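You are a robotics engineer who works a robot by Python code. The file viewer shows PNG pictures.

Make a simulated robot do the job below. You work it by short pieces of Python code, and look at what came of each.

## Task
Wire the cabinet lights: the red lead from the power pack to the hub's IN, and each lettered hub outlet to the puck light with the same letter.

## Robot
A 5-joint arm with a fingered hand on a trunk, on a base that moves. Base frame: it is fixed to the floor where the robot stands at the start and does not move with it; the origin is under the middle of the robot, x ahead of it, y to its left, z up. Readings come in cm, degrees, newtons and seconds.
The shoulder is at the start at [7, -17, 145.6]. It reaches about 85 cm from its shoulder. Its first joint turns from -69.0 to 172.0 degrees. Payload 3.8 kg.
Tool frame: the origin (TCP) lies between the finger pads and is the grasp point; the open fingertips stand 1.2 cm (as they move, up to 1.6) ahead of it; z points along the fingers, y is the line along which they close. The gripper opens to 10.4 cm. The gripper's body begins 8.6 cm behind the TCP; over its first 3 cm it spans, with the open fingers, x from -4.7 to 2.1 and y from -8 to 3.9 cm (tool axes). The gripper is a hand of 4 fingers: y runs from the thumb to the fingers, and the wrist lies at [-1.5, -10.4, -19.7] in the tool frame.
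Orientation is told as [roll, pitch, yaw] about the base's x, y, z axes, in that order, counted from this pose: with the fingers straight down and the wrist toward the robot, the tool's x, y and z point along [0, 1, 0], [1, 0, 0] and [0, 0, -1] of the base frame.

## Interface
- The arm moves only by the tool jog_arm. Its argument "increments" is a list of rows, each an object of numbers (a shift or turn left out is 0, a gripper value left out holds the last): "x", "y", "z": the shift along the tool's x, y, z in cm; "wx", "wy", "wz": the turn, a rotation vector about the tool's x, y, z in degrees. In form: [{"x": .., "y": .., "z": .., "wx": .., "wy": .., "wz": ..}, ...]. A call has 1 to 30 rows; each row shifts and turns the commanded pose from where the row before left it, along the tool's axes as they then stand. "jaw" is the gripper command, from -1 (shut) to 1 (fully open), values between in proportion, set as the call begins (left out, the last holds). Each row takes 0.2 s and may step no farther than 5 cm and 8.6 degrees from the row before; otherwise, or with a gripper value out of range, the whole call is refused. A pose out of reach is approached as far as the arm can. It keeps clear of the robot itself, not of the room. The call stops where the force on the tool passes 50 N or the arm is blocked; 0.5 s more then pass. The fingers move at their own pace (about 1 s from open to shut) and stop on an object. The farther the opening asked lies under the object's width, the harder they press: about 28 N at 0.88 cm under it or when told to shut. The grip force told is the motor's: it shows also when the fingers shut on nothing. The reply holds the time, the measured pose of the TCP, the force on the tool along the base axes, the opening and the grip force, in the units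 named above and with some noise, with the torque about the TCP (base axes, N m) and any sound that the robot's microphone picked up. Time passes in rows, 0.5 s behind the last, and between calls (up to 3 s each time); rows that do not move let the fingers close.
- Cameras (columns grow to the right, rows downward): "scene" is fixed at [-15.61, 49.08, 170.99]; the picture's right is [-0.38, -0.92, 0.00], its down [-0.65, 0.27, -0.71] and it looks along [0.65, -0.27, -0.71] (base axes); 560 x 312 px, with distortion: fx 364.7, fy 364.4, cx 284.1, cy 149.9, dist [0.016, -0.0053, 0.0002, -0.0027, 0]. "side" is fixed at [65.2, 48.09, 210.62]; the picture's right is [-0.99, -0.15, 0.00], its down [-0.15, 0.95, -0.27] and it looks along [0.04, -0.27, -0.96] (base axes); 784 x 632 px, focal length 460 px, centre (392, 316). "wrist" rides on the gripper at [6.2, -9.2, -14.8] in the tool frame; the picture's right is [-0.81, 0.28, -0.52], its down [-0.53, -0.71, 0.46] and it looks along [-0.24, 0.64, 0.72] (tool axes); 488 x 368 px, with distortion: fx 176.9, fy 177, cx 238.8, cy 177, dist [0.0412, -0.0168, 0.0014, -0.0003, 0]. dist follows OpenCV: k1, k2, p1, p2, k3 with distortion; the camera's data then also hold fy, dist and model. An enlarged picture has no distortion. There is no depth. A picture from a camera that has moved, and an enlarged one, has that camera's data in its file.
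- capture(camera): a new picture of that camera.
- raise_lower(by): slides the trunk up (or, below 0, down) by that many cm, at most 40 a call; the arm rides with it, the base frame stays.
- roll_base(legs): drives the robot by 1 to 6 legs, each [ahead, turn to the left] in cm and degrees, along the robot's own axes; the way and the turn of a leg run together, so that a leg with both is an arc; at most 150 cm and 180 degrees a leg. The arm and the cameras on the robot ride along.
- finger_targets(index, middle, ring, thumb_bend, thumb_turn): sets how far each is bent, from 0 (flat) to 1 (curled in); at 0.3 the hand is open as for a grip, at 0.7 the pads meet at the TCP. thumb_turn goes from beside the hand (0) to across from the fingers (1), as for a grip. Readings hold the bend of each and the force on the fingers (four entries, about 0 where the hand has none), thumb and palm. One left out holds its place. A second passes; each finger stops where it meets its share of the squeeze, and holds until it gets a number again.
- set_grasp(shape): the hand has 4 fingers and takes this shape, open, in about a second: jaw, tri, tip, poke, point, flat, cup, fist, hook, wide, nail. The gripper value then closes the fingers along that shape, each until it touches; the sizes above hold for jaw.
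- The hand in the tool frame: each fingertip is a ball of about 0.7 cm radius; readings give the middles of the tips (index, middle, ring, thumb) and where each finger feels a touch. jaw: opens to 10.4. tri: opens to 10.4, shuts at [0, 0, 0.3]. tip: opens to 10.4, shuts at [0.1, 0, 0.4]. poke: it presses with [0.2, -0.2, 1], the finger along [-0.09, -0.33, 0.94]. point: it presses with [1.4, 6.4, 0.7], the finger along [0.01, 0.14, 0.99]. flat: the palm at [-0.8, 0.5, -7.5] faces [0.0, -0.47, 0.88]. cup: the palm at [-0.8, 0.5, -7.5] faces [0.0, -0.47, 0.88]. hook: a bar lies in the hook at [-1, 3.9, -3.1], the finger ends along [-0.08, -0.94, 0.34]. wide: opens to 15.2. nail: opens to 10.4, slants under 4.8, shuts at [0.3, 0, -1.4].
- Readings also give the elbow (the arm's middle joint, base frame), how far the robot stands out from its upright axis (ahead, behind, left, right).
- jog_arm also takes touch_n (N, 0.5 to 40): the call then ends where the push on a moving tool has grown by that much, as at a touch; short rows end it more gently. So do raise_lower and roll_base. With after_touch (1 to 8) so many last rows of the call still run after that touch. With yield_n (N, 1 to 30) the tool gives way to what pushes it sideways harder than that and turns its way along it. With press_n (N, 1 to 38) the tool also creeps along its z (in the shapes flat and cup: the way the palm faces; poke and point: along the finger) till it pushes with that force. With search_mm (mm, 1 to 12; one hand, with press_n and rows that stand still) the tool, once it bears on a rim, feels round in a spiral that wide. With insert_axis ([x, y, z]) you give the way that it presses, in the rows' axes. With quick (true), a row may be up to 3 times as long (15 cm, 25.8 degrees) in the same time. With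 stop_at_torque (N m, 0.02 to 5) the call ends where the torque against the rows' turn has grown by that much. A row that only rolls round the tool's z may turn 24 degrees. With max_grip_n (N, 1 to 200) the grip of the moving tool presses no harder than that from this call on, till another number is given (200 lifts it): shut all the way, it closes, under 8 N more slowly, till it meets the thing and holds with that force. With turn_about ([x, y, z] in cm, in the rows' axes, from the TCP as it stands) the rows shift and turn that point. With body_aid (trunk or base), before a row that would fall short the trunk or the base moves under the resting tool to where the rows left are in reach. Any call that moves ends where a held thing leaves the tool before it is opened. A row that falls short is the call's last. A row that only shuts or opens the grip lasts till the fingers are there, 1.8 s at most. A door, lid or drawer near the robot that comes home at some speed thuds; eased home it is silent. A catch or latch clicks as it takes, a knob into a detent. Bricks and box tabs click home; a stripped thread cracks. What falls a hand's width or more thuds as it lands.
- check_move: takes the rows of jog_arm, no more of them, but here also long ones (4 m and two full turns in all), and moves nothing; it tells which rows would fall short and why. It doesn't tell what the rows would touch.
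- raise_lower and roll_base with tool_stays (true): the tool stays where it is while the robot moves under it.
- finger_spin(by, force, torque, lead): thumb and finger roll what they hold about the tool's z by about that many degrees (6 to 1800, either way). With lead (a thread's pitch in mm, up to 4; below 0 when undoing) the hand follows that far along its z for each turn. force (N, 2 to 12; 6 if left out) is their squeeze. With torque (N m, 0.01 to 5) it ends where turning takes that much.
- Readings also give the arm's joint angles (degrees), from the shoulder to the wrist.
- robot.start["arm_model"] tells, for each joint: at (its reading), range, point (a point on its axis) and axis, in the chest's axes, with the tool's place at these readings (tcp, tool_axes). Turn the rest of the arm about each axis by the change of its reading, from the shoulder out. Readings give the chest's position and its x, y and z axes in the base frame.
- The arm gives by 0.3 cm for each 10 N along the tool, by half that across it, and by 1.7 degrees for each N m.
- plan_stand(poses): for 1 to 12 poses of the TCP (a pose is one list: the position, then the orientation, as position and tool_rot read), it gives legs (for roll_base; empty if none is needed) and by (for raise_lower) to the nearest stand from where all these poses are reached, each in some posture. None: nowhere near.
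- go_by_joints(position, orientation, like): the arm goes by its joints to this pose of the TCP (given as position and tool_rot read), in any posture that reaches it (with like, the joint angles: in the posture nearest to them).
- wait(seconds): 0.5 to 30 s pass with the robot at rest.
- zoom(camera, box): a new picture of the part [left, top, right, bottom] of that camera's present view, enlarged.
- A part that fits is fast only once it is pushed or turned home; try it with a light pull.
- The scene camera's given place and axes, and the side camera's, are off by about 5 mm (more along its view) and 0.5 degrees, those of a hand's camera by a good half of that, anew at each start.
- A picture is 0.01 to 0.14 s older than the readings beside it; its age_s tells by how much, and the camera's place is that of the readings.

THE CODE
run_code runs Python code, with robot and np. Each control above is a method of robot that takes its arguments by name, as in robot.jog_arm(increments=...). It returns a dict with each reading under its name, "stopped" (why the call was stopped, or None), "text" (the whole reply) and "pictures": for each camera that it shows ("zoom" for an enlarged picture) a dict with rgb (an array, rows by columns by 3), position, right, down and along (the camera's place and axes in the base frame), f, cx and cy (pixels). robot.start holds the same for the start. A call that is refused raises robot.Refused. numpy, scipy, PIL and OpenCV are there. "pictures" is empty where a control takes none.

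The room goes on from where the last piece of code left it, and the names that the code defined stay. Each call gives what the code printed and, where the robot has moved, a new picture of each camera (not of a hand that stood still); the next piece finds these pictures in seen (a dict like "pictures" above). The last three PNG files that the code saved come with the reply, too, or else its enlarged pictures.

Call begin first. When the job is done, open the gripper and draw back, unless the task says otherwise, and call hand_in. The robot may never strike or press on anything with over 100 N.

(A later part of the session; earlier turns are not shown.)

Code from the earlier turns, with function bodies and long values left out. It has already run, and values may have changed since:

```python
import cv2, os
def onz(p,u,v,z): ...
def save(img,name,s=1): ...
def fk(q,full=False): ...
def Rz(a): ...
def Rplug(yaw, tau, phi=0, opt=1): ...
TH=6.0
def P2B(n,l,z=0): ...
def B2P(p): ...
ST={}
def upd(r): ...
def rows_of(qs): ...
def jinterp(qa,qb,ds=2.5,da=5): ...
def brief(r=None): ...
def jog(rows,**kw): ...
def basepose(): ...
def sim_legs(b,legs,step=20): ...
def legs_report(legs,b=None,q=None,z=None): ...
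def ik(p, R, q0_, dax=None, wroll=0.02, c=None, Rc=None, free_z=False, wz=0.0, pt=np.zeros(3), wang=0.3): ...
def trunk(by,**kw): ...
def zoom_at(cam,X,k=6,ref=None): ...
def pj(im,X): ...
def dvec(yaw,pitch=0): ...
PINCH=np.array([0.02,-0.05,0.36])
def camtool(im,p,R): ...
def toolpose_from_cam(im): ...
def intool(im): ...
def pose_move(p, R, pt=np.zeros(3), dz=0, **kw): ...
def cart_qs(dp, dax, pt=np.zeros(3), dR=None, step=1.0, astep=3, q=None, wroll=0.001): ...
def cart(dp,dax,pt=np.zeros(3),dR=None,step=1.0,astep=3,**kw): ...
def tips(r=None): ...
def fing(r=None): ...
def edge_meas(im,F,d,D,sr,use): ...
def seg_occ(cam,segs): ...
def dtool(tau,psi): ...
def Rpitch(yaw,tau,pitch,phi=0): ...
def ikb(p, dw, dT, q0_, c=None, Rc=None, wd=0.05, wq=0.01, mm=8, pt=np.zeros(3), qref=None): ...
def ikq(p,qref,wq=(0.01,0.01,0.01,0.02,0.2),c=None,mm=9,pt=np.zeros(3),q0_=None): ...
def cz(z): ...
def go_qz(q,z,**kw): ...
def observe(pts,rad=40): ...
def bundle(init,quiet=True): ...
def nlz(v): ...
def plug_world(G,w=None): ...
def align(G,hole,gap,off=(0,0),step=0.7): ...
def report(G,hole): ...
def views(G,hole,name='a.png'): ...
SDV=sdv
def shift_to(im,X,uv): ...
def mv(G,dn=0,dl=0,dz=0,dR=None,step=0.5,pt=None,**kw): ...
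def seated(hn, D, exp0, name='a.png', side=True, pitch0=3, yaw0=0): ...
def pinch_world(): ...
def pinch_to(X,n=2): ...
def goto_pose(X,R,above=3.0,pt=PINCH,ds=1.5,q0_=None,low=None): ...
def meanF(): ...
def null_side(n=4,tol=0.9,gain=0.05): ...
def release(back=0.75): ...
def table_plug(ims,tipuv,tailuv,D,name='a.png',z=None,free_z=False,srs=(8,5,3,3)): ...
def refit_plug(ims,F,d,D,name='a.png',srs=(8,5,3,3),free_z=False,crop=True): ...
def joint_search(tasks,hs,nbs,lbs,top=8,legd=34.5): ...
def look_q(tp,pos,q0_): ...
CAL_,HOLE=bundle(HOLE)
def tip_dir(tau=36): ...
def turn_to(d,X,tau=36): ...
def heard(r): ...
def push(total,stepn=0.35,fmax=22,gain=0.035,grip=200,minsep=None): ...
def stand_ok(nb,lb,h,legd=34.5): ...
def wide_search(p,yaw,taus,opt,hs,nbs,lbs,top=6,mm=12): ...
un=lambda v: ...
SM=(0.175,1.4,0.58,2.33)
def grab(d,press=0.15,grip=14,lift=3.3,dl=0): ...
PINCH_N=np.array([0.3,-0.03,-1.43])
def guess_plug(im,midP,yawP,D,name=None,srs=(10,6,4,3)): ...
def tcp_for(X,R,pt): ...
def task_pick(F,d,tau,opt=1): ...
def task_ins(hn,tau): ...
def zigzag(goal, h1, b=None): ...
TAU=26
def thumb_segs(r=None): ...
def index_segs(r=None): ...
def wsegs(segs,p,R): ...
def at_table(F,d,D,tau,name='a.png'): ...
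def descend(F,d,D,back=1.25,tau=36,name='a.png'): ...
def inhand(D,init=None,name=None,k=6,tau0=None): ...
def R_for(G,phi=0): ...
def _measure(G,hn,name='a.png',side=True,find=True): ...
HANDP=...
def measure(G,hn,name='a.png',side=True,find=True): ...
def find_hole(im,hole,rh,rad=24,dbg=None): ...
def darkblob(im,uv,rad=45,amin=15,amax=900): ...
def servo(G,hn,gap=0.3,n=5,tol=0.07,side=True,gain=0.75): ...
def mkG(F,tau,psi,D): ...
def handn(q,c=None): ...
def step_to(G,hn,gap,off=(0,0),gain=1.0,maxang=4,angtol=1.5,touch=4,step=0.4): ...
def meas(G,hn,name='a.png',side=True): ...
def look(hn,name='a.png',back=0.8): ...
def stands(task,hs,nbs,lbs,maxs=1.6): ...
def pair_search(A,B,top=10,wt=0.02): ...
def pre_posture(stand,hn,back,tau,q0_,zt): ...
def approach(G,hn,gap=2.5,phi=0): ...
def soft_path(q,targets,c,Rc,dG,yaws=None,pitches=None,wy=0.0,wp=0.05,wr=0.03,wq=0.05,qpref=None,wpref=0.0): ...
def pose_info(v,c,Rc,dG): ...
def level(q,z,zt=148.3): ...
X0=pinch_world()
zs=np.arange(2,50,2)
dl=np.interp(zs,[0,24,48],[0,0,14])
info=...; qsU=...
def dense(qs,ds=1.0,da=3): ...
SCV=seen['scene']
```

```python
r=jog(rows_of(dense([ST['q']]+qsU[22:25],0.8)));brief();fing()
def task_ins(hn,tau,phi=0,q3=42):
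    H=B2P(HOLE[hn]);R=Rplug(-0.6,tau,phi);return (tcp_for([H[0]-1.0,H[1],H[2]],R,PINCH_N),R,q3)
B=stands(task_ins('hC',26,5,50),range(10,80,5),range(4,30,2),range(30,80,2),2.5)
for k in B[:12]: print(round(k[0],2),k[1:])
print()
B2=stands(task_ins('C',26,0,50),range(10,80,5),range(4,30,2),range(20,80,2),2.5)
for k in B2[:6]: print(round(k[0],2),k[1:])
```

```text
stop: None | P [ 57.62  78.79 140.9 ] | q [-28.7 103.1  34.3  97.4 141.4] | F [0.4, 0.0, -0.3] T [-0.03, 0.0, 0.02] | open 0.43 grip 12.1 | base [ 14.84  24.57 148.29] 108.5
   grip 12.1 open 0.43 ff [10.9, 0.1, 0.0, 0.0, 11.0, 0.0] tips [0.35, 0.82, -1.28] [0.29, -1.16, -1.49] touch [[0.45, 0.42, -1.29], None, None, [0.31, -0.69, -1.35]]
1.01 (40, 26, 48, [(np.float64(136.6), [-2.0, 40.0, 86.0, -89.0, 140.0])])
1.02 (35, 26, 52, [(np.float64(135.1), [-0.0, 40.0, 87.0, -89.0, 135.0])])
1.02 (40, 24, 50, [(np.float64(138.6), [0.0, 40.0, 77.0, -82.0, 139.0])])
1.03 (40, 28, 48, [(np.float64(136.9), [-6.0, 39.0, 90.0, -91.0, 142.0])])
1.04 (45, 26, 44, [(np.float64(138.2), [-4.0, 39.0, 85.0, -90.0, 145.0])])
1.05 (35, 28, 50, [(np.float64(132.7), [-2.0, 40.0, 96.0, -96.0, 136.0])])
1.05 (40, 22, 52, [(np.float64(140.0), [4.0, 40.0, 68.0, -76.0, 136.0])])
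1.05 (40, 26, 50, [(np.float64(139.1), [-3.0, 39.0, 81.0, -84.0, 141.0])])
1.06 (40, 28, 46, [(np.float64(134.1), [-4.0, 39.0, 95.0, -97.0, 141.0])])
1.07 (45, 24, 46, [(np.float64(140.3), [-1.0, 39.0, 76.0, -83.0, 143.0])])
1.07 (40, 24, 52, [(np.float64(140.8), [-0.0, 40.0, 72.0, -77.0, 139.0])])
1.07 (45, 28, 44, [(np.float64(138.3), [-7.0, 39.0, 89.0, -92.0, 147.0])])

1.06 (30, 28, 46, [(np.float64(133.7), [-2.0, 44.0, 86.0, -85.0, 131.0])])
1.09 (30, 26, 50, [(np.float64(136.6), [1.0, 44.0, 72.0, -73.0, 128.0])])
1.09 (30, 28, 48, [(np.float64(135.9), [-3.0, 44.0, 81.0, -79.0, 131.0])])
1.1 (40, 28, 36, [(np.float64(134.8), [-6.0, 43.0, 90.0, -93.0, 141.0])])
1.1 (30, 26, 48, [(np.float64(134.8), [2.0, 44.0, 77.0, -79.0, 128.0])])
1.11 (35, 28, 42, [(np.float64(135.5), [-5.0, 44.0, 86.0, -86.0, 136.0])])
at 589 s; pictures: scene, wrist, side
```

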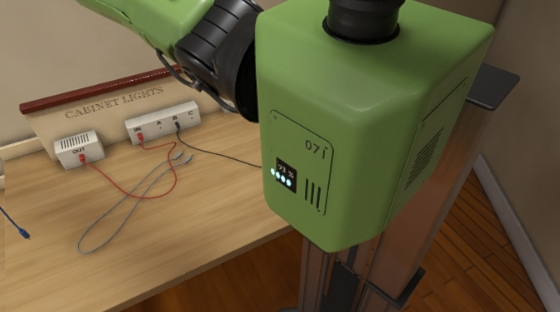

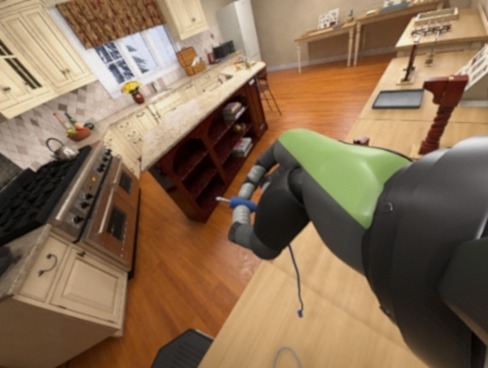

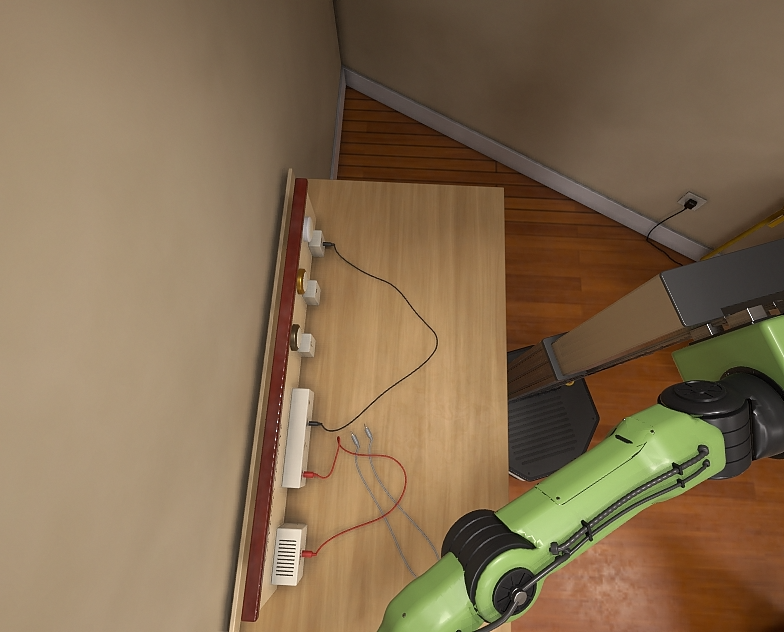

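```python
dG=dtool(26,0)
def chain_n(qs,c,Rc):
    out=[]
    for q in qs:
        p,R,pts=fk(q,True);H=np.r_[p+HANDP@R.T]@Rc.T+c;J=pts[2:]@Rc.T+c
        out.append(max((H@Rz(-TH).T)[:,0].max(),(J@Rz(-TH).T)[:,0].max()+6))
    return max(out)
c0=np.array([0,0,148.3]);R0c=Rz(TH)
print(pose_info(ST['q'],c0,R0c,dG))
qa=ST['q'].copy();qb=np.array([5.,72,108,-85,135]);N=24
Pa=pose_info(qa,c0,R0c,dG)[:3];Pb=np.array([38,-62,140.]);ts=np.linspace(0,1,N+1)[1:]
T=[P2B(*(Pa+(Pb-Pa)*t+np.sin(np.pi*t)*np.array([5,-7,0]))) for t in ts]
qsL,info=soft_path(qa,T,c0,R0c,dG,pitches=np.full(N,30),wp=0.02,wr=0.03,wq=0.03,qpref=[qa+(qb-qa)*t for t in ts],wpref=np.array([0,0,0,0.3,0.05]))
for q,i in list(zip(qsL[1:],info))[1::2]: print(q.round(0),i.round(0))
```

```text
[ 37.77 -58.6  142.21  92.81  24.74  -1.36]
[-13.  91.  37.  88. 144.] [ 39. -61. 142.  79.  35. -15.]
[-11.  90.  36.  81. 145.] [ 41. -63. 142.  72.  36. -16.]
[-11.  90.  37.  75. 145.] [ 42. -65. 142.  66.  35. -17.]
[-11.  90.  37.  69. 145.] [ 43. -66. 141.  61.  34. -17.]
[-11.  90.  38.  64. 145.] [ 44. -67. 141.  57.  33. -18.]
[-11.  90.  39.  61. 145.] [ 45. -68. 141.  55.  33. -18.]
[-12.  90.  39.  59. 146.] [ 45. -69. 140.  53.  32. -18.]
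[-12.  90.  40.  58. 146.] [ 45. -68. 140.  54.  32. -17.]
[-13.  90.  40.  60. 146.] [ 45. -68. 140.  55.  32. -17.]
[-13.  90.  40.  63. 146.] [ 44. -67. 139.  58.  33. -16.]
[-14.  90.  40.  67. 146.] [ 44. -65. 139.  62.  33. -15.]
[-15.  90.  40.  71. 146.] [ 43. -64. 139.  66.  34. -13.]
at 589 s; pictures: none, as the robot has not moved
```

```python
def level_path(W,z,n=6):
    out=[]
    for a,b in zip(W[:-1],W[1:]):
        a=np.array(a,float);b=np.array(b,float)
        for t in np.linspace(0,1,n+1)[1:]: out.append(level(a+(b-a)*t,z))
    return out
for W in ([qa,[0,95,75,30,140],[0,85,100,-30,135],[0,75,110,-80,135]],[qa,[0,100,70,45,150],[0,92,100,-20,150],[0,80,110,-80,145]]):
  print()
  for q in level_path(W,141,3):
    i=pose_info(q,c0,R0c,dG);print(q.round(0),i.round(0),'rad %.0f bearing %.0f'%(np.hypot(i[0],i[1]),np.degrees(np.arctan2(i[1],i[0]))))
```

```text
[-22. 100.  48.  75. 141.] [ 45. -57. 141.  84.  23. -10.] rad 73 bearing -52
[-16.  98.  61.  52. 140.] [ 51. -55. 141.  75.  23. -18.] rad 75 bearing -47
[-12.  95.  75.  30. 140.] [ 55. -52. 141.  65.  24. -23.] rad 76 bearing -43
[ -9.  92.  83.  10. 138.] [ 58. -53. 141.  53.  25. -26.] rad 78 bearing -42
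[ -6.  88.  92. -10. 137.] [ 59. -53. 141.  40.  27. -28.] rad 79 bearing -42
[ -4.  85. 100. -30. 135.] [ 59. -53. 141.  27.  28. -28.] rad 79 bearing -42
[ -1.  82. 103. -47. 135.] [ 57. -56. 141.  13.  31. -26.] rad 80 bearing -44
[  2.  78. 107. -63. 135.] [ 55. -58. 141.  -1.  33. -23.] rad 80 bearing -46
[  6.  75. 110. -80. 135.] [ 52. -59. 141. -14.  34. -18.] rad 78 bearing -49

[-24. 102.  46.  80. 144.] [ 44. -57. 141.  86.  25.  -5.] rad 72 bearing -53
[-20. 101.  58.  62. 147.] [ 49. -54. 141.  79.  26.  -9.] rad 73 bearing -48
[-17. 100.  70.  45. 150.] [ 53. -51. 141.  72.  28. -11.] rad 74 bearing -44
[-14.  97.  80.  23. 150.] [ 57. -50. 141.  60.  30. -16.] rad 76 bearing -42
[-11.  95.  90.   2. 150.] [ 59. -50. 141.  48.  31. -19.] rad 77 bearing -40
[ -9.  92. 100. -20. 150.] [ 59. -49. 141.  35.  33. -20.] rad 77 bearing -40
[ -7.  88. 103. -40. 148.] [ 58. -54. 141.  17.  35. -21.] rad 79 bearing -43
[ -4.  84. 107. -60. 147.] [ 55. -57. 141.   0.  37. -20.] rad 79 bearing -46
[  0.  80. 110. -80. 145.] [ 51. -60. 141. -16.  37. -18.] rad 79 bearing -50
at 589 s; pictures: none, as the robot has not moved
```

```python
legs=[l for l in zigzag((-2,30,40),basepose()[2]) if abs(l[0])+abs(l[1])>0.2];print(legs);m=legs_report(legs)
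tr=sim_legs(basepose(),legs);cn=max(chain_n([ST['q']],P2B(x,y,148.3),Rz(h+TH)) for x,y,h in tr);print('arm max n',cn);assert cn<92 and m[1]<35
for l in legs:
    r=upd(robot.roll_base(legs=[l]));brief();assert not r['stopped']
fing();print(basepose())
```

```text
[[16.103957398727175, 0.0], [0.0, -68.48141508395275], [-15.318967510225313, 0.0]]
end [-2. 30. 40.] hand max n 89.2 hand l range 10.0 94.0 n min 53.0 hand z 140.2 column max n 33.2 leg dist 54.3 base n min -2.0
arm max n 95.1841115578011
Traceback (most recent call last):
  File "code149", line 2, in <module>
    tr=sim_legs(basepose(),legs);cn=max(chain_n([ST['q']],P2B(x,y,148.3),Rz(h+TH)) for x,y,h in tr);print('arm max n',cn);assert cn<92 and m[1]<35
                                                                                                                                 ^^^^^^^^^^^^^^^^^
AssertionError
at 589 s; pictures: none, as the robot has not moved
```

```python
legs=[[25.,0.],[-18.,-68.5],[-5.,0.]];m=legs_report(legs)
tr=sim_legs(basepose(),legs);cn=max(chain_n([ST['q']],P2B(x,y,148.3),Rz(h+TH)) for x,y,h in tr);print('arm max n',cn);assert cn<92 and m[1]<35
for l in legs:
    r=upd(robot.roll_base(legs=[l]));brief();assert not r['stopped']
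fing();print(basepose())
```

```text
end [-1.52 28.76 39.98] hand max n 86.3 hand l range 9.0 102.0 n min 50.0 hand z 140.2 column max n 33.2 leg dist 50.1 base n min -2.0
arm max n 92.3214169073113
Traceback (most recent call last):
  File "code150", line 2, in <module>
    tr=sim_legs(basepose(),legs);cn=max(chain_n([ST['q']],P2B(x,y,148.3),Rz(h+TH)) for x,y,h in tr);print('arm max n',cn);assert cn<92 and m[1]<35
                                                                                                                                 ^^^^^^^^^^^^^^^^^
AssertionError
at 589 s; pictures: none, as the robot has not moved
```

```python
for l in legs:
    r=upd(robot.roll_base(legs=[l]));brief();assert not r['stopped']
fing();print(basepose())
```

```text
stop: None | P [ 49.8  102.23 140.92] | q [-28.8 103.1  34.4  97.4 141.4] | F [0.2, 0.5, -0.4] T [0.04, -0.01, -0.01] | open 0.43 grip 11.8 | base [  7.01  48.06 148.15] 108.5
stop: None | P [ 67.68  10.12 140.88] | q [-28.7 103.   34.4  97.3 141.4] | F [-0.3, 0.0, -0.3] T [-0.01, 0.0, 0.0] | open 0.42 grip 11.9 | base [  2.26  31.95 148.2 ] 38.2
stop: None | P [ 63.59   6.91 140.98] | q [-28.8 103.   34.4  97.4 141.4] | F [-0.3, 0.2, 0.1] T [0.05, 0.0, 0.0] | open 0.42 grip 11.6 | base [ -2.01  28.85 148.3 ] 38.3
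   grip 11.6 open 0.42 ff [10.9, 0.1, 0.1, 0.0, 10.9, 0.0] tips [0.35, 0.82, -1.28] [0.29, -1.16, -1.49] touch [[0.44, 0.35, -1.31], None, None, [0.31, -0.73, -1.25]]
[-2.01 28.85 38.28]
at 598 s; pictures: scene, wrist, side
```

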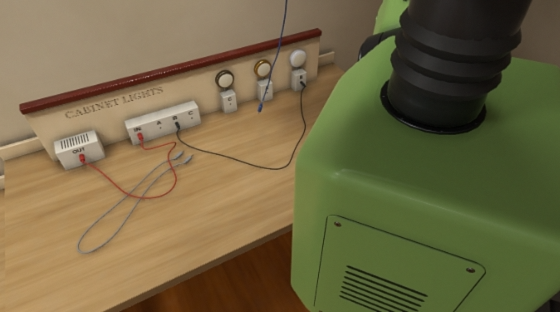

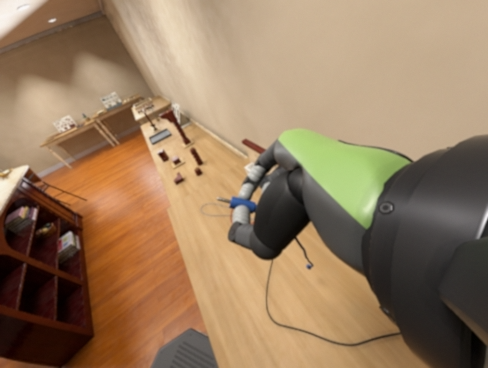

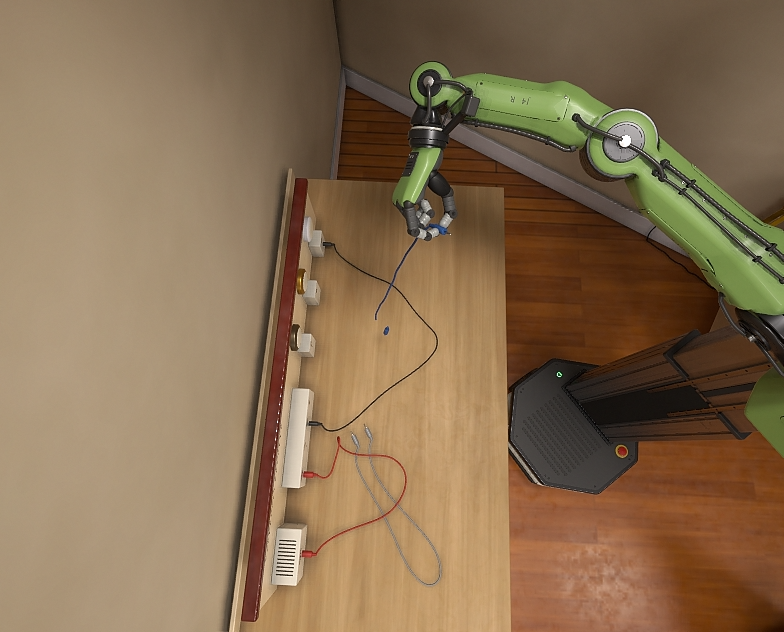

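```python
W=[ST['q'],[0,97,73,36,143],[0,86,100,-27,138],[0,75,110,-80,135]]
qs=dense([ST['q']]+level_path(W,141,4),1.0,2.5);print(len(qs),chain_n(qs,ST['c'],ST['Rc']))
print([pose_info(q,ST['c'],ST['Rc'],dG).round(0) for q in qs[::10]])
assert chain_n(qs,ST['c'],ST['Rc'])<92
r=jog(rows_of(qs));brief();fing()
r=upd(robot.wait(seconds=8))
```

```text
59 80.2459889232503
[array([ 64.,   6., 142., 131.,  25.,  -1.]), array([ 69.,  13., 141., 121.,  24., -10.]), array([ 73.,  20., 141., 109.,  25., -18.]), array([ 76.,  24., 141.,  87.,  27., -25.]), array([ 77.,  24., 141.,  63.,  31., -26.]), array([ 77.,  19., 141.,  41.,  34., -23.])]
stop: None | P [ 76.42  15.02 140.05] | q [  6.   74.9 109.9 -80.  135.2] | F [0.4, 0.2, -0.2] T [0.02, -0.02, 0.0] | open 0.41 grip 11.8 | base [ -1.76  28.87 148.24] 38.3
   grip 11.8 open 0.41 ff [10.0, 0.0, 0.1, 0.0, 10.3, 0.1] tips [0.35, 0.82, -1.28] [0.29, -1.16, -1.49] touch [[0.46, 0.43, -1.21], None, None, [0.29, -0.66, -1.31]]
at 622 s; pictures: scene, wrist, side
```

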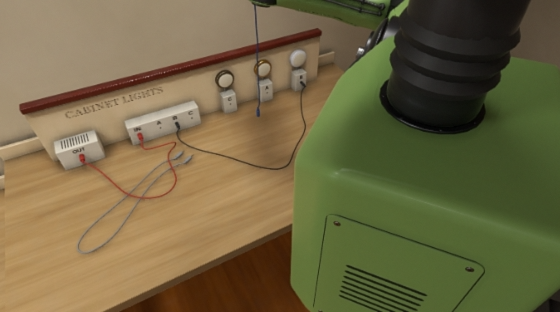

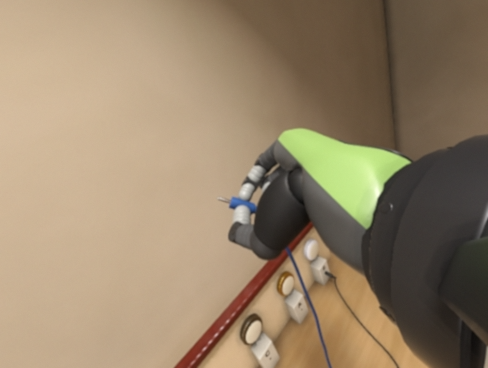

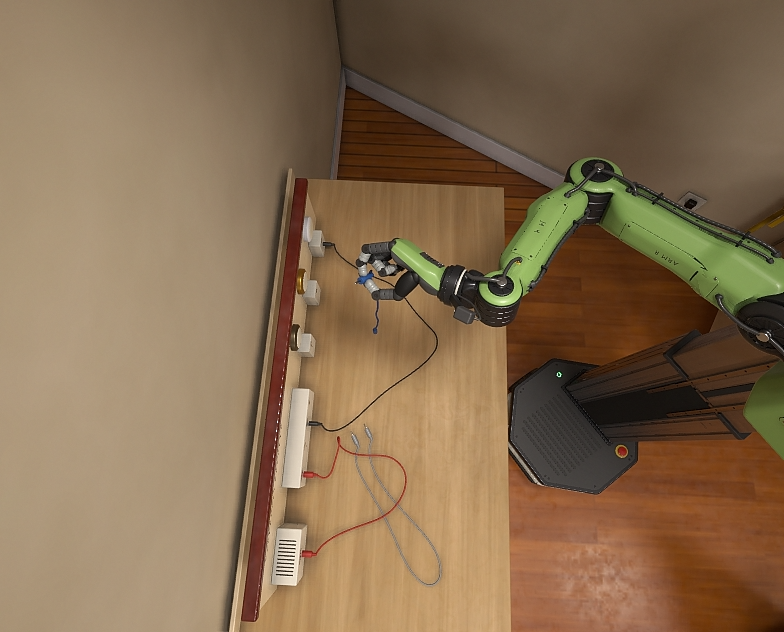

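```python
def bluepx(im,u0,rad=25):
    a=im['rgb'].astype(int);m=((a[...,2]-a[...,0])>18).astype(np.uint8);x0,y0=np.round(u0).astype(int)
    w=m[y0-rad:y0+rad,x0-rad:x0+rad];w=cv2.erode(w,np.ones((3,3),np.uint8));yy,xx=np.nonzero(w)
    return np.array([xx.mean()+x0-rad,yy.mean()+y0-rad]) if len(xx) else None
for k in range(5):
    a=robot.capture(camera='side')['pictures']['side'];b=robot.capture(camera='scene')['pictures']['scene']
    print(bluepx(a,(375,335),20),bluepx(b,(259,114),20))
print(B2P(onz(SDV,375,330,93)),B2P(onz(SCV,259,113,93)))
```

```text
None None
None None
None None
None None
None None
[75.8 11.8 93. ] [77.72 12.05 93.  ]
at 622 s; pictures: none, as the robot has not moved
```

```python
r=upd(robot.roll_base(legs=[[0,3.2]]));brief();print(basepose())
qp,zp,er,ro=pre_posture((22,50,41),'hC',9,TAU,[2,40,73,-80,137],136);print(qp,zp,er,ro,pose_info(qp,cz(148.3),ST['Rc'],dG))
P0=pose_info(ST['q'],ST['c'],ST['Rc'],dG);print(P0)
way=np.array([P0[:3],P0[:3]+[0,0,-6.5],P0[:3]+[-12,-1,-16.5],P0[:3]+[-19,-1,-27]])
T=[];
for a,b,n in zip(way[:-1],way[1:],(4,8,8)): T+=[P2B(*(a+(b-a)*t)) for t in np.linspace(0,1,n+1)[1:]]
qsD,info=soft_path(ST['q'],T,ST['c'],ST['Rc'],dG,pitches=np.linspace(30,5,20),yaws=np.linspace(28,5,20),wy=0.03,wp=0.03,wr=0.03)
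for q,i in list(zip(qsD[1:],info))[1::2]: print(q.round(0),i.round(0))
```

```text
stop: None | P [ 77.13  19.42 140.04] | q [  5.9  75.1 109.9 -79.9 135.2] | F [-0.3, 0.5, -0.2] T [-0.01, -0.03, 0.0] | open 0.4 grip 11.8 | base [ -1.76  28.83 148.2 ] 41.5
[-1.76 28.83 41.54]
[ -15.92   44.61  104.69 -102.3   147.53] 133.1547859649302 4.285946409737453e-06 -2.0893400357399705 [ 56.19  10.22 104.2   -0.06  -0.03  -2.12]
[ 76.06  19.1  140.96  27.93  34.18 -18.43]
[  7.  70. 109. -81. 138.] [ 76.  19. 138.  25.  36. -11.]
[  7.  66. 107. -82. 138.] [ 76.  19. 134.  24.  34.  -7.]
[  4.  65. 112. -90. 138.] [ 73.  19. 132.  22.  30.  -8.]
[  1.  64. 116. -97. 139.] [ 70.  19. 129.  19.  26.  -7.]
[  -2.   62.  119. -103.  140.] [ 67.  18. 127.  17.  22.  -6.]
[ -10.   63.  124. -103.  143.] [ 64.  18. 124.  20.  19.  -8.]
[ -12.   61.  125. -103.  146.] [ 62.  18. 122.  19.  18.  -5.]
[ -14.   58.  125. -103.  148.] [ 61.  18. 119.  18.  17.  -2.]
[ -16.   55.  125. -103.  149.] [ 59.  18. 117.  16.  14.   1.]
[ -17.   51.  125. -103.  149.] [ 57.  18. 114.  15.  12.   3.]
at 623 s; pictures: scene, wrist, side
```

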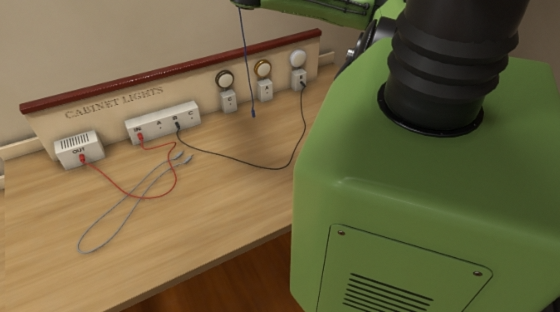

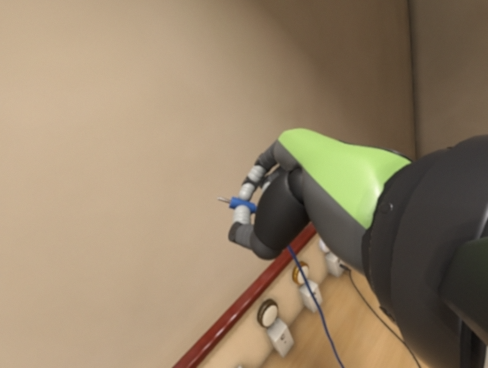

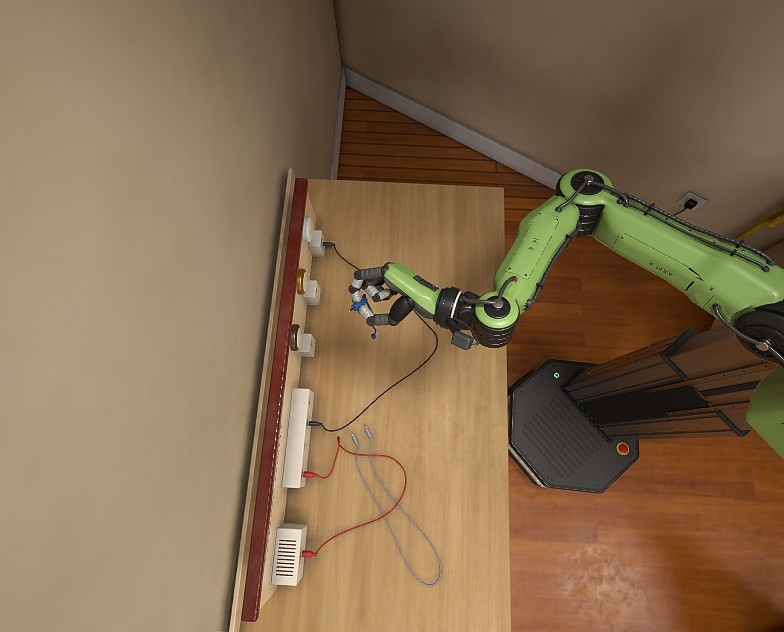

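```python
r=upd(robot.wait(seconds=10))
r=jog(rows_of(dense(qsD[:5],0.7,2)));brief();r=upd(robot.wait(seconds=1))
a=zoom_at('scene',P2B(76,17,88),5,SCV);b=zoom_at('side',P2B(76,17,88),4,SDV);save(a['rgb'],'a.png',2);save(b['rgb'],'b.png')
```

```text
stop: None | P [ 77.04  19.54 133.55] | q [  7.2  65.9 106.8 -81.5 137.8] | F [-0.1, -0.9, -2.1] T [-0.01, 0.0, -0.02] | open 0.4 grip 11.1 | base [ -1.91  28.96 148.24] 41.5
at 639 s; pictures: scene, wrist, side, a.png, b.png
```

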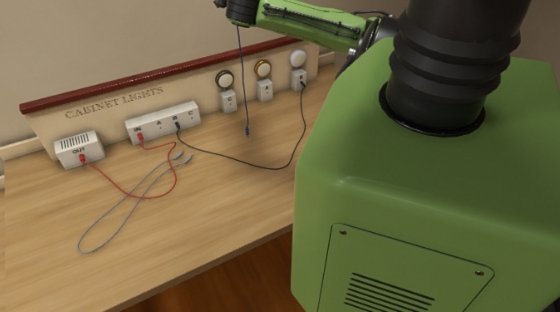

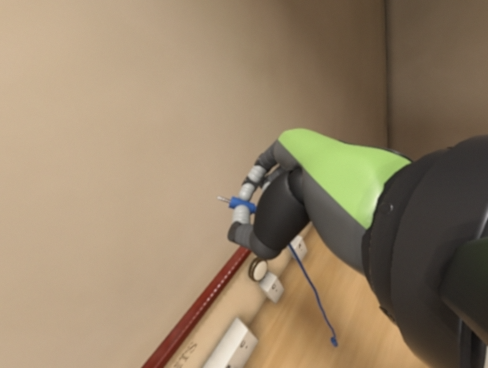

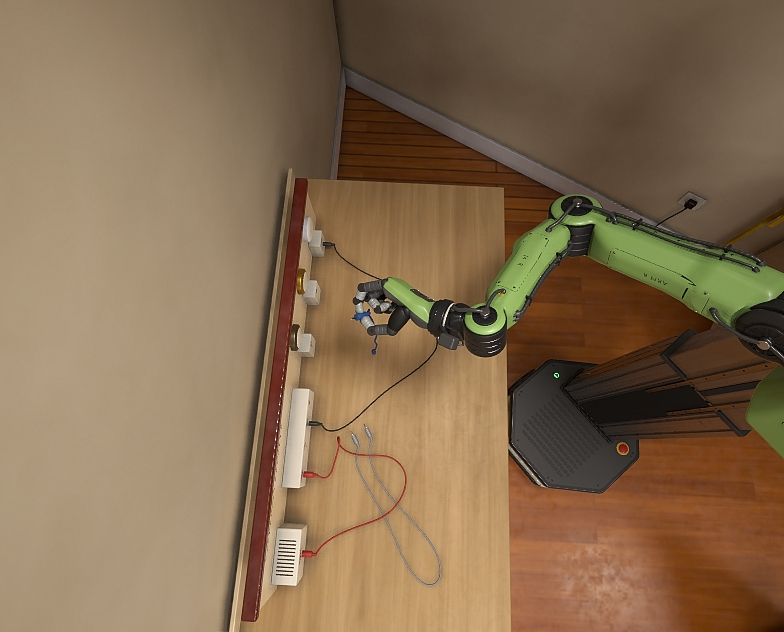

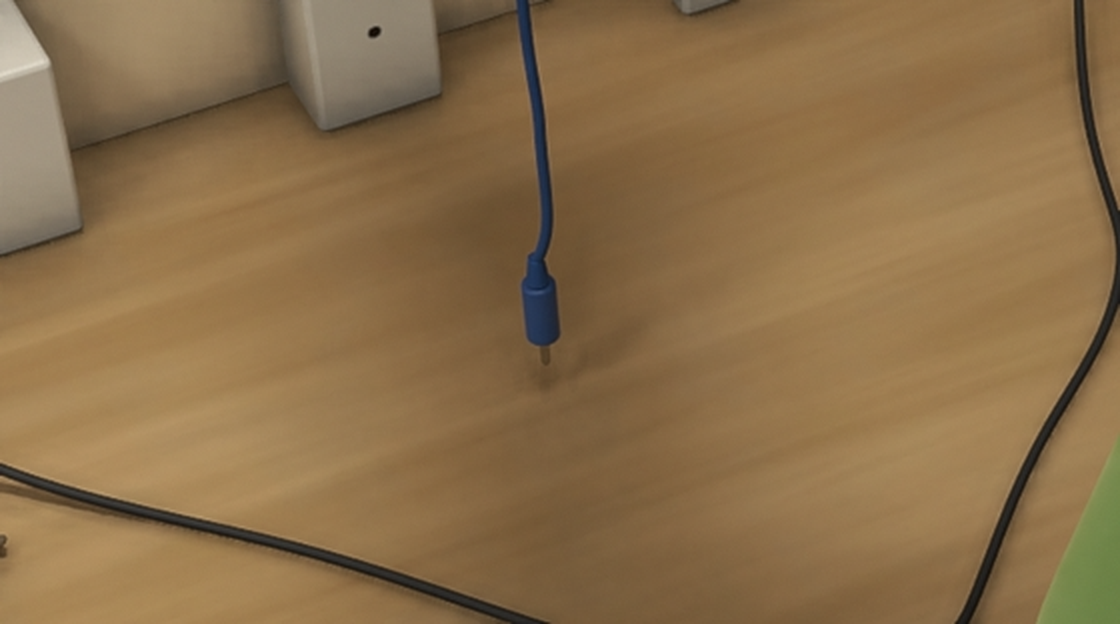

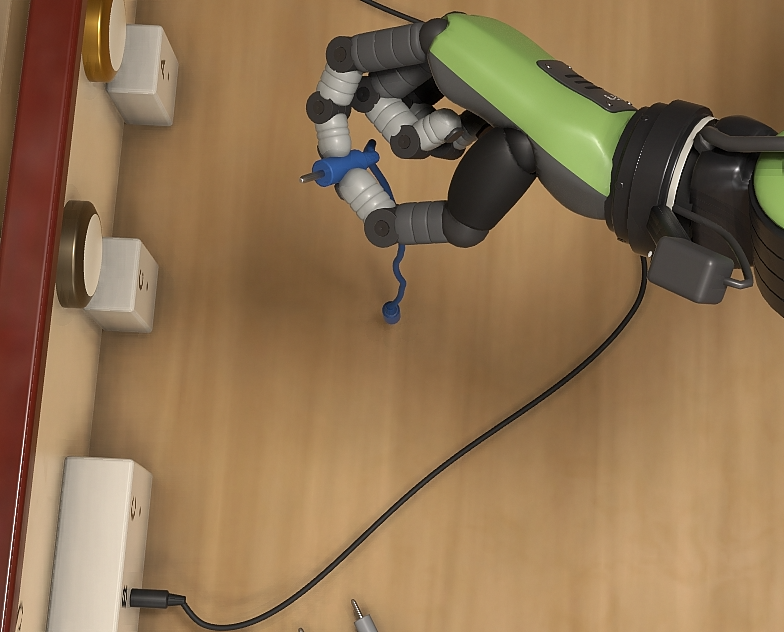

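```python
trunk(-0.9)
r=jog(rows_of(dense([ST['q']]+qsD[5:13],0.7,2)));brief();r=upd(robot.wait(seconds=1))
a=zoom_at('scene',P2B(72,17,88),4,SCV);b=zoom_at('side',P2B(72,17,88),4,SDV);save(a['rgb'],'a.png',2);save(b['rgb'],'b.png')
```

```text
stop: None | P [ 64.83  18.26 122.35] | q [  -8.9   63.   123.9 -103.4  142.9] | F [0.0, 0.1, -0.2] T [-0.01, 0.01, -0.01] | open 0.4 grip 11.6 | base [ -1.94  28.84 147.28] 41.5
at 647 s; pictures: scene, wrist, side, a.png, b.png
```

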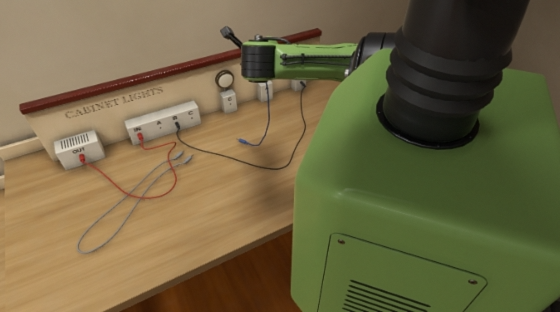

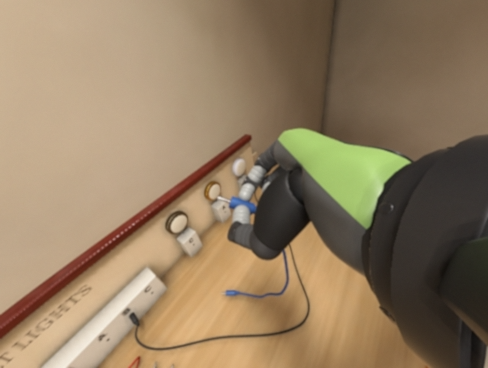

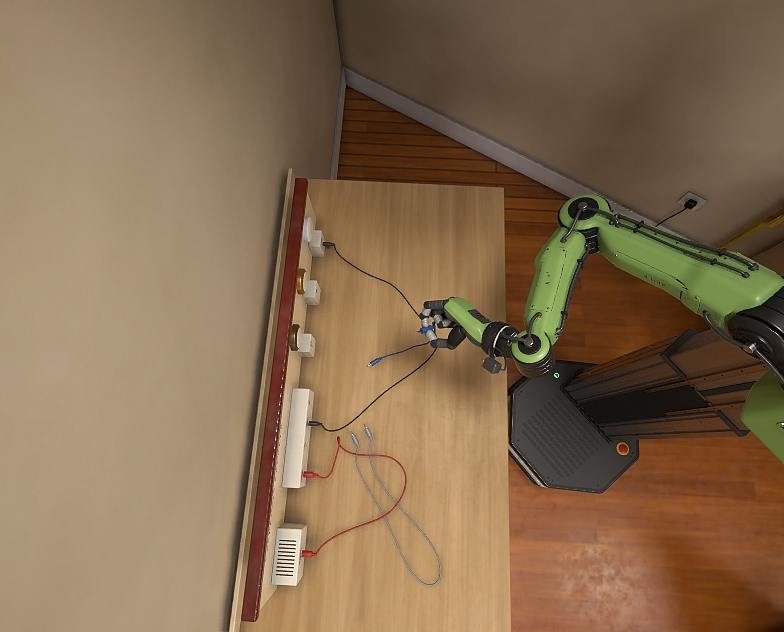

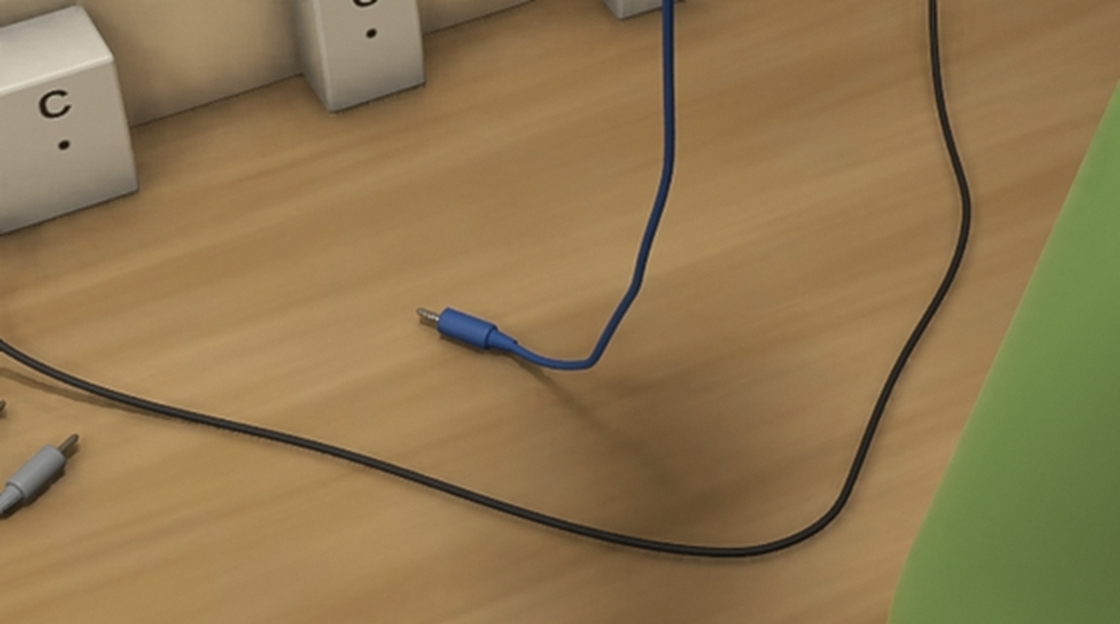

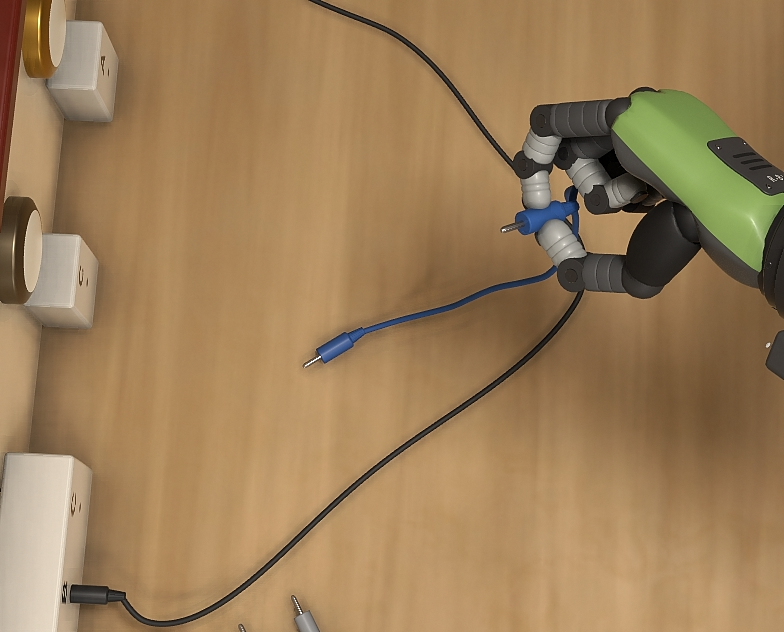

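```python
r=jog(rows_of(dense([ST['q']]+qsD[13:],0.8,2)));brief()
r=upd(robot.roll_base(legs=[[9,0]]));brief()
r=jog(rows_of(dense([ST['q'],qp],0.8,2)));brief()
b=basepose();print(b);legs=[[float((np.array([22,50])-b[:2])@dvec(b[2])[:2]),0.]];m=legs_report(legs);assert m[0]<88 and m[2]>35
r=upd(robot.roll_base(legs=legs));brief();fing();print(basepose())
```

```text
stop: None | P [ 57.59  18.18 111.59] | q [ -17.5   51.7  124.8 -102.9  149.4] | F [-0.8, 1.2, -0.3] T [-0.02, -0.01, 0.04] | open 0.37 grip 12.1 | base [ -1.91  28.89 147.28] 41.5
stop: None | P [ 64.5   24.28 111.57] | q [ -17.4   51.6  124.7 -102.9  149.3] | F [-0.4, 0.0, -0.4] T [0.01, -0.01, 0.01] | open 0.37 grip 12.1 | base [  4.9   34.89 147.13] 41.6
stop: None | P [ 63.41  16.46 101.56] | q [ -15.8   44.4  104.6 -102.4  147.3] | F [0.3, 0.4, 0.7] T [-0.01, 0.01, 0.0] | open 0.37 grip 11.5 | base [  5.01  34.97 147.14] 41.6
[ 5.01 34.97 41.63]
end [21.97 50.04 41.63] hand max n 82.8 hand l range 16.0 32.0 n min 63.0 hand z 102.2 column max n 26.1 leg dist 38.8 base n min 5.0
stop: None | P [ 80.11  31.53 101.66] | q [ -15.9   44.5  104.7 -102.2  147.4] | F [-0.3, 0.2, 0.2] T [-0.02, -0.03, 0.02] | open 0.28 grip 11.9 | base [ 21.98  50.08 147.27] 41.7
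   grip 11.9 open 0.28 ff [12.2, 0.0, 0.1, 0.0, 12.9, 0.0] tips [0.62, 0.65, -1.36] [-0.01, -1.17, -1.48] touch [[0.39, 0.36, -1.02], None, None, [0.27, -0.84, -1.22]]
[21.98 50.08 41.7 ]
at 663 s; pictures: scene, wrist, side
```

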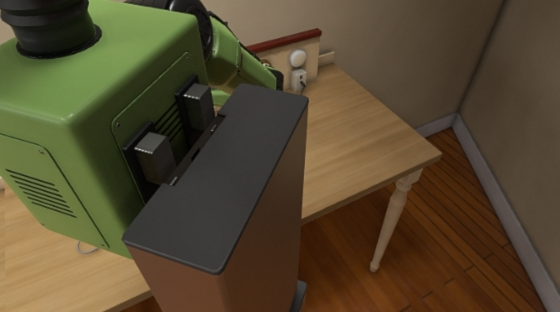

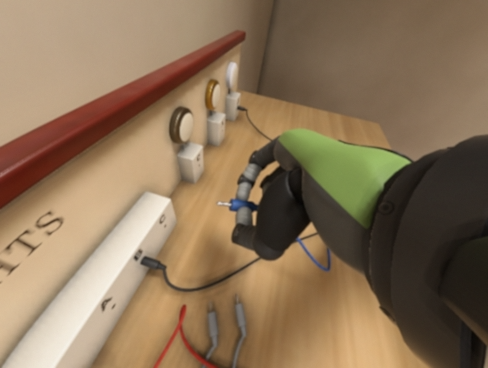

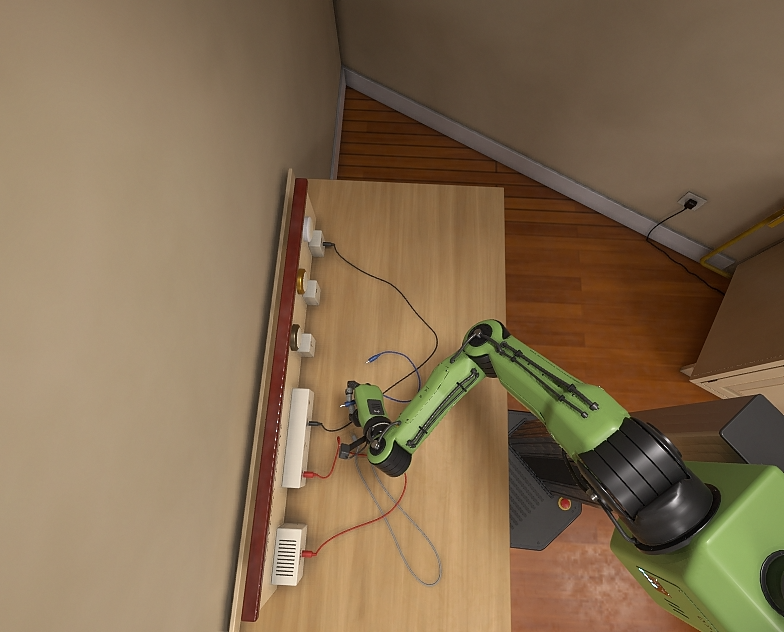

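```python
G2=inhand(SM,mkG([1.5,-0.6,-0.6],26,-14,SM),'a.png')
s=zoom_at('side',pinch_world(),6,SDV);save(cv2.resize(s['rgb'][216:416,292:492],None,fx=4,fy=4,interpolation=cv2.INTER_CUBIC),'b.png')
```

```text
in hand: F [ 1.55 -0.55 -0.84] tau 8.4 psi -13.4 res 0.53 pinch behind front 1.36 off axis [ 0.06  0.03 -0.39] tip px [-139.98  134.38]
at 665 s; pictures: a.png, b.png
```

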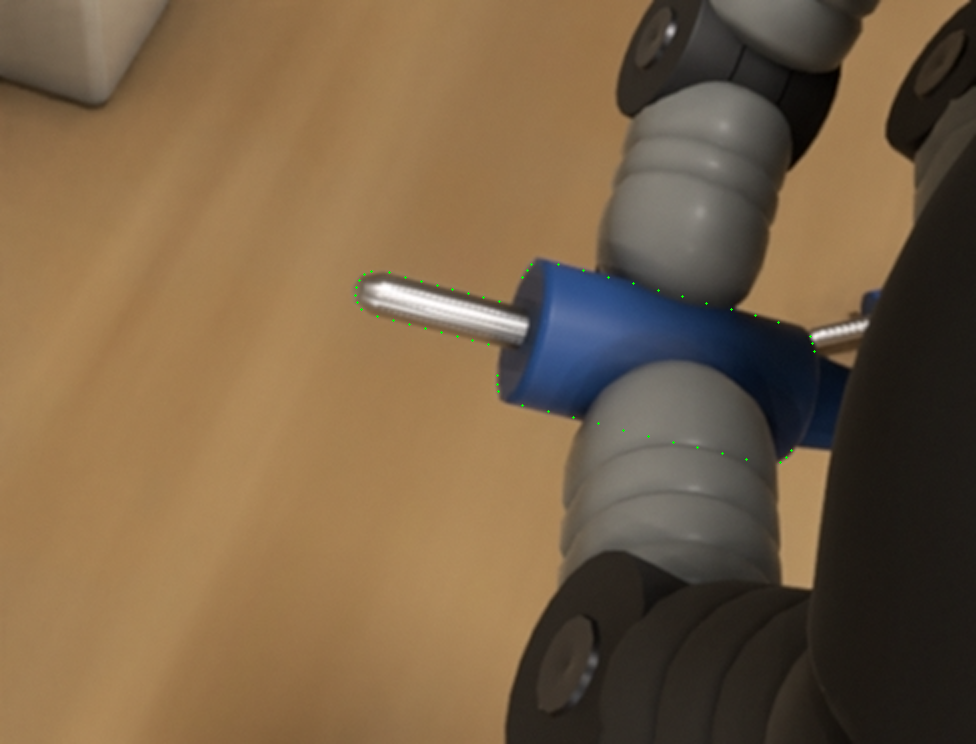

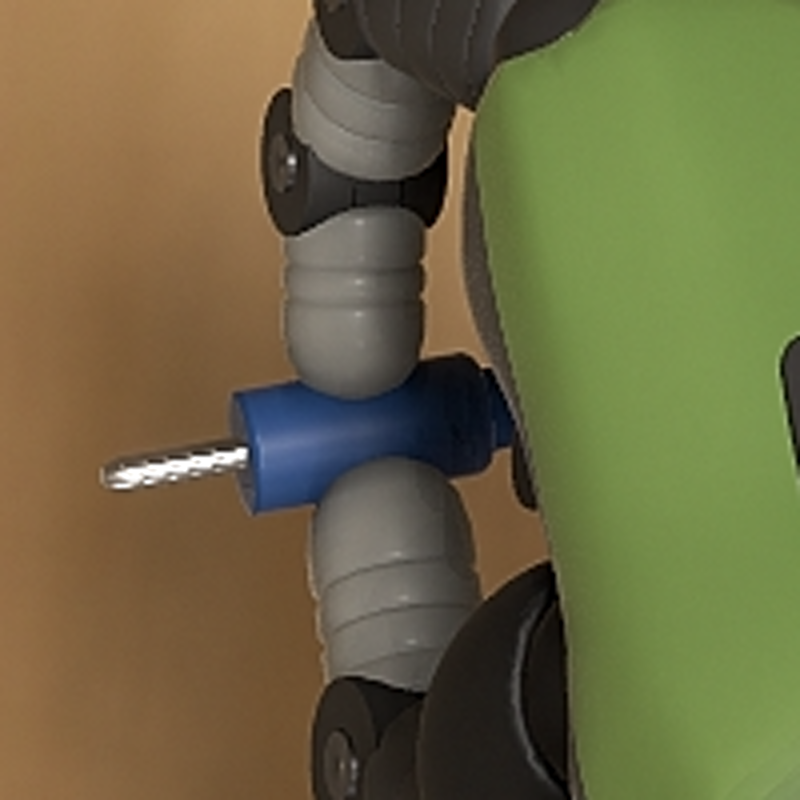

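```python
X=P2B(83.5,26.8,0);e=X-pinch_world();e[2]=0
qs=cart_qs(e,ST['R']@dG,pt=PINCH,step=1.5)
v,er=ik(P2B(83.5,26.8,85.8),Rplug(5.4,26),qs[-1],free_z=True,pt=PINCH);print(v,er)
r=jog(rows_of(jinterp(ST['q'],v[:5],1.5,3)),max_grip_n=7);brief();fing()
r=trunk(87.6-pinch_world()[2]);brief();fing()
r=trunk(-2.0,touch_n=1.5);brief();fing();print(tips())
G2=inhand(SM,G2,'a.png')
```

```text
[-13.14  42.92  83.88 -82.63 146.84 -10.3 ] 5.684341886080802e-14
stop: None | P [83.71 26.54 94.65] | q [-13.6  43.1  84.3 -82.5 147.1] | F [0.5, 0.4, -0.6] T [0.0, -0.03, -0.03] | open 0.43 grip 7.2 | base [ 21.84  49.89 147.14] 41.7
   grip 7.2 open 0.43 ff [7.0, 0.0, 0.1, 0.0, 6.9, 0.0] tips [0.45, 0.81, -1.32] [0.39, -1.16, -1.49] touch [[0.42, 0.45, -1.18], None, None, [0.26, -0.65, -1.31]]
stop: None | P [83.71 26.5  86.24] | q [-13.4  42.9  83.7 -82.  147. ] | F [-1.1, 0.5, 0.5] T [0.03, -0.02, 0.0] | open 0.47 grip 7.2 | base [ 21.89  49.85 138.9 ] 41.7
   grip 7.2 open 0.47 ff [7.1, 0.0, 0.0, 0.0, 7.1, 0.0] tips [0.45, 0.81, -1.32] [0.3, -1.2, -1.5] touch [[0.26, 0.43, -1.14], None, None, [0.23, -0.77, -1.28]]
stop: the force on the tool changed by as much as was asked; the commanded pose is now the measured one | P [83.77 26.46 84.6 ] | q [-13.4  43.   84.  -82.3 147. ] | F [0.5, -0.1, 0.8] T [0.03, 0.03, -0.02] | open 0.5 grip 7.1 | base [ 21.82  49.86 137.11] 41.7
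   grip 7.1 open 0.5 ff [7.8, 0.0, 0.1, 0.0, 7.8, 0.0] tips [0.39, 1.01, -1.29] [0.3, -1.2, -1.5] touch [[0.3, 0.38, -1.12], None, None, [0.28, -0.7, -1.19]]
[[80.43 34.04 85.93]
 [80.04 36.22 86.08]]
in hand: F [ 1.36 -0.32 -0.7 ] tau 10.1 psi -9.6 res 0.52 pinch behind front 1.15 off axis [ 0.1   0.08 -0.5 ] tip px [-126.37  126.54]
at 670 s; pictures: scene, wrist, side, a.png
```

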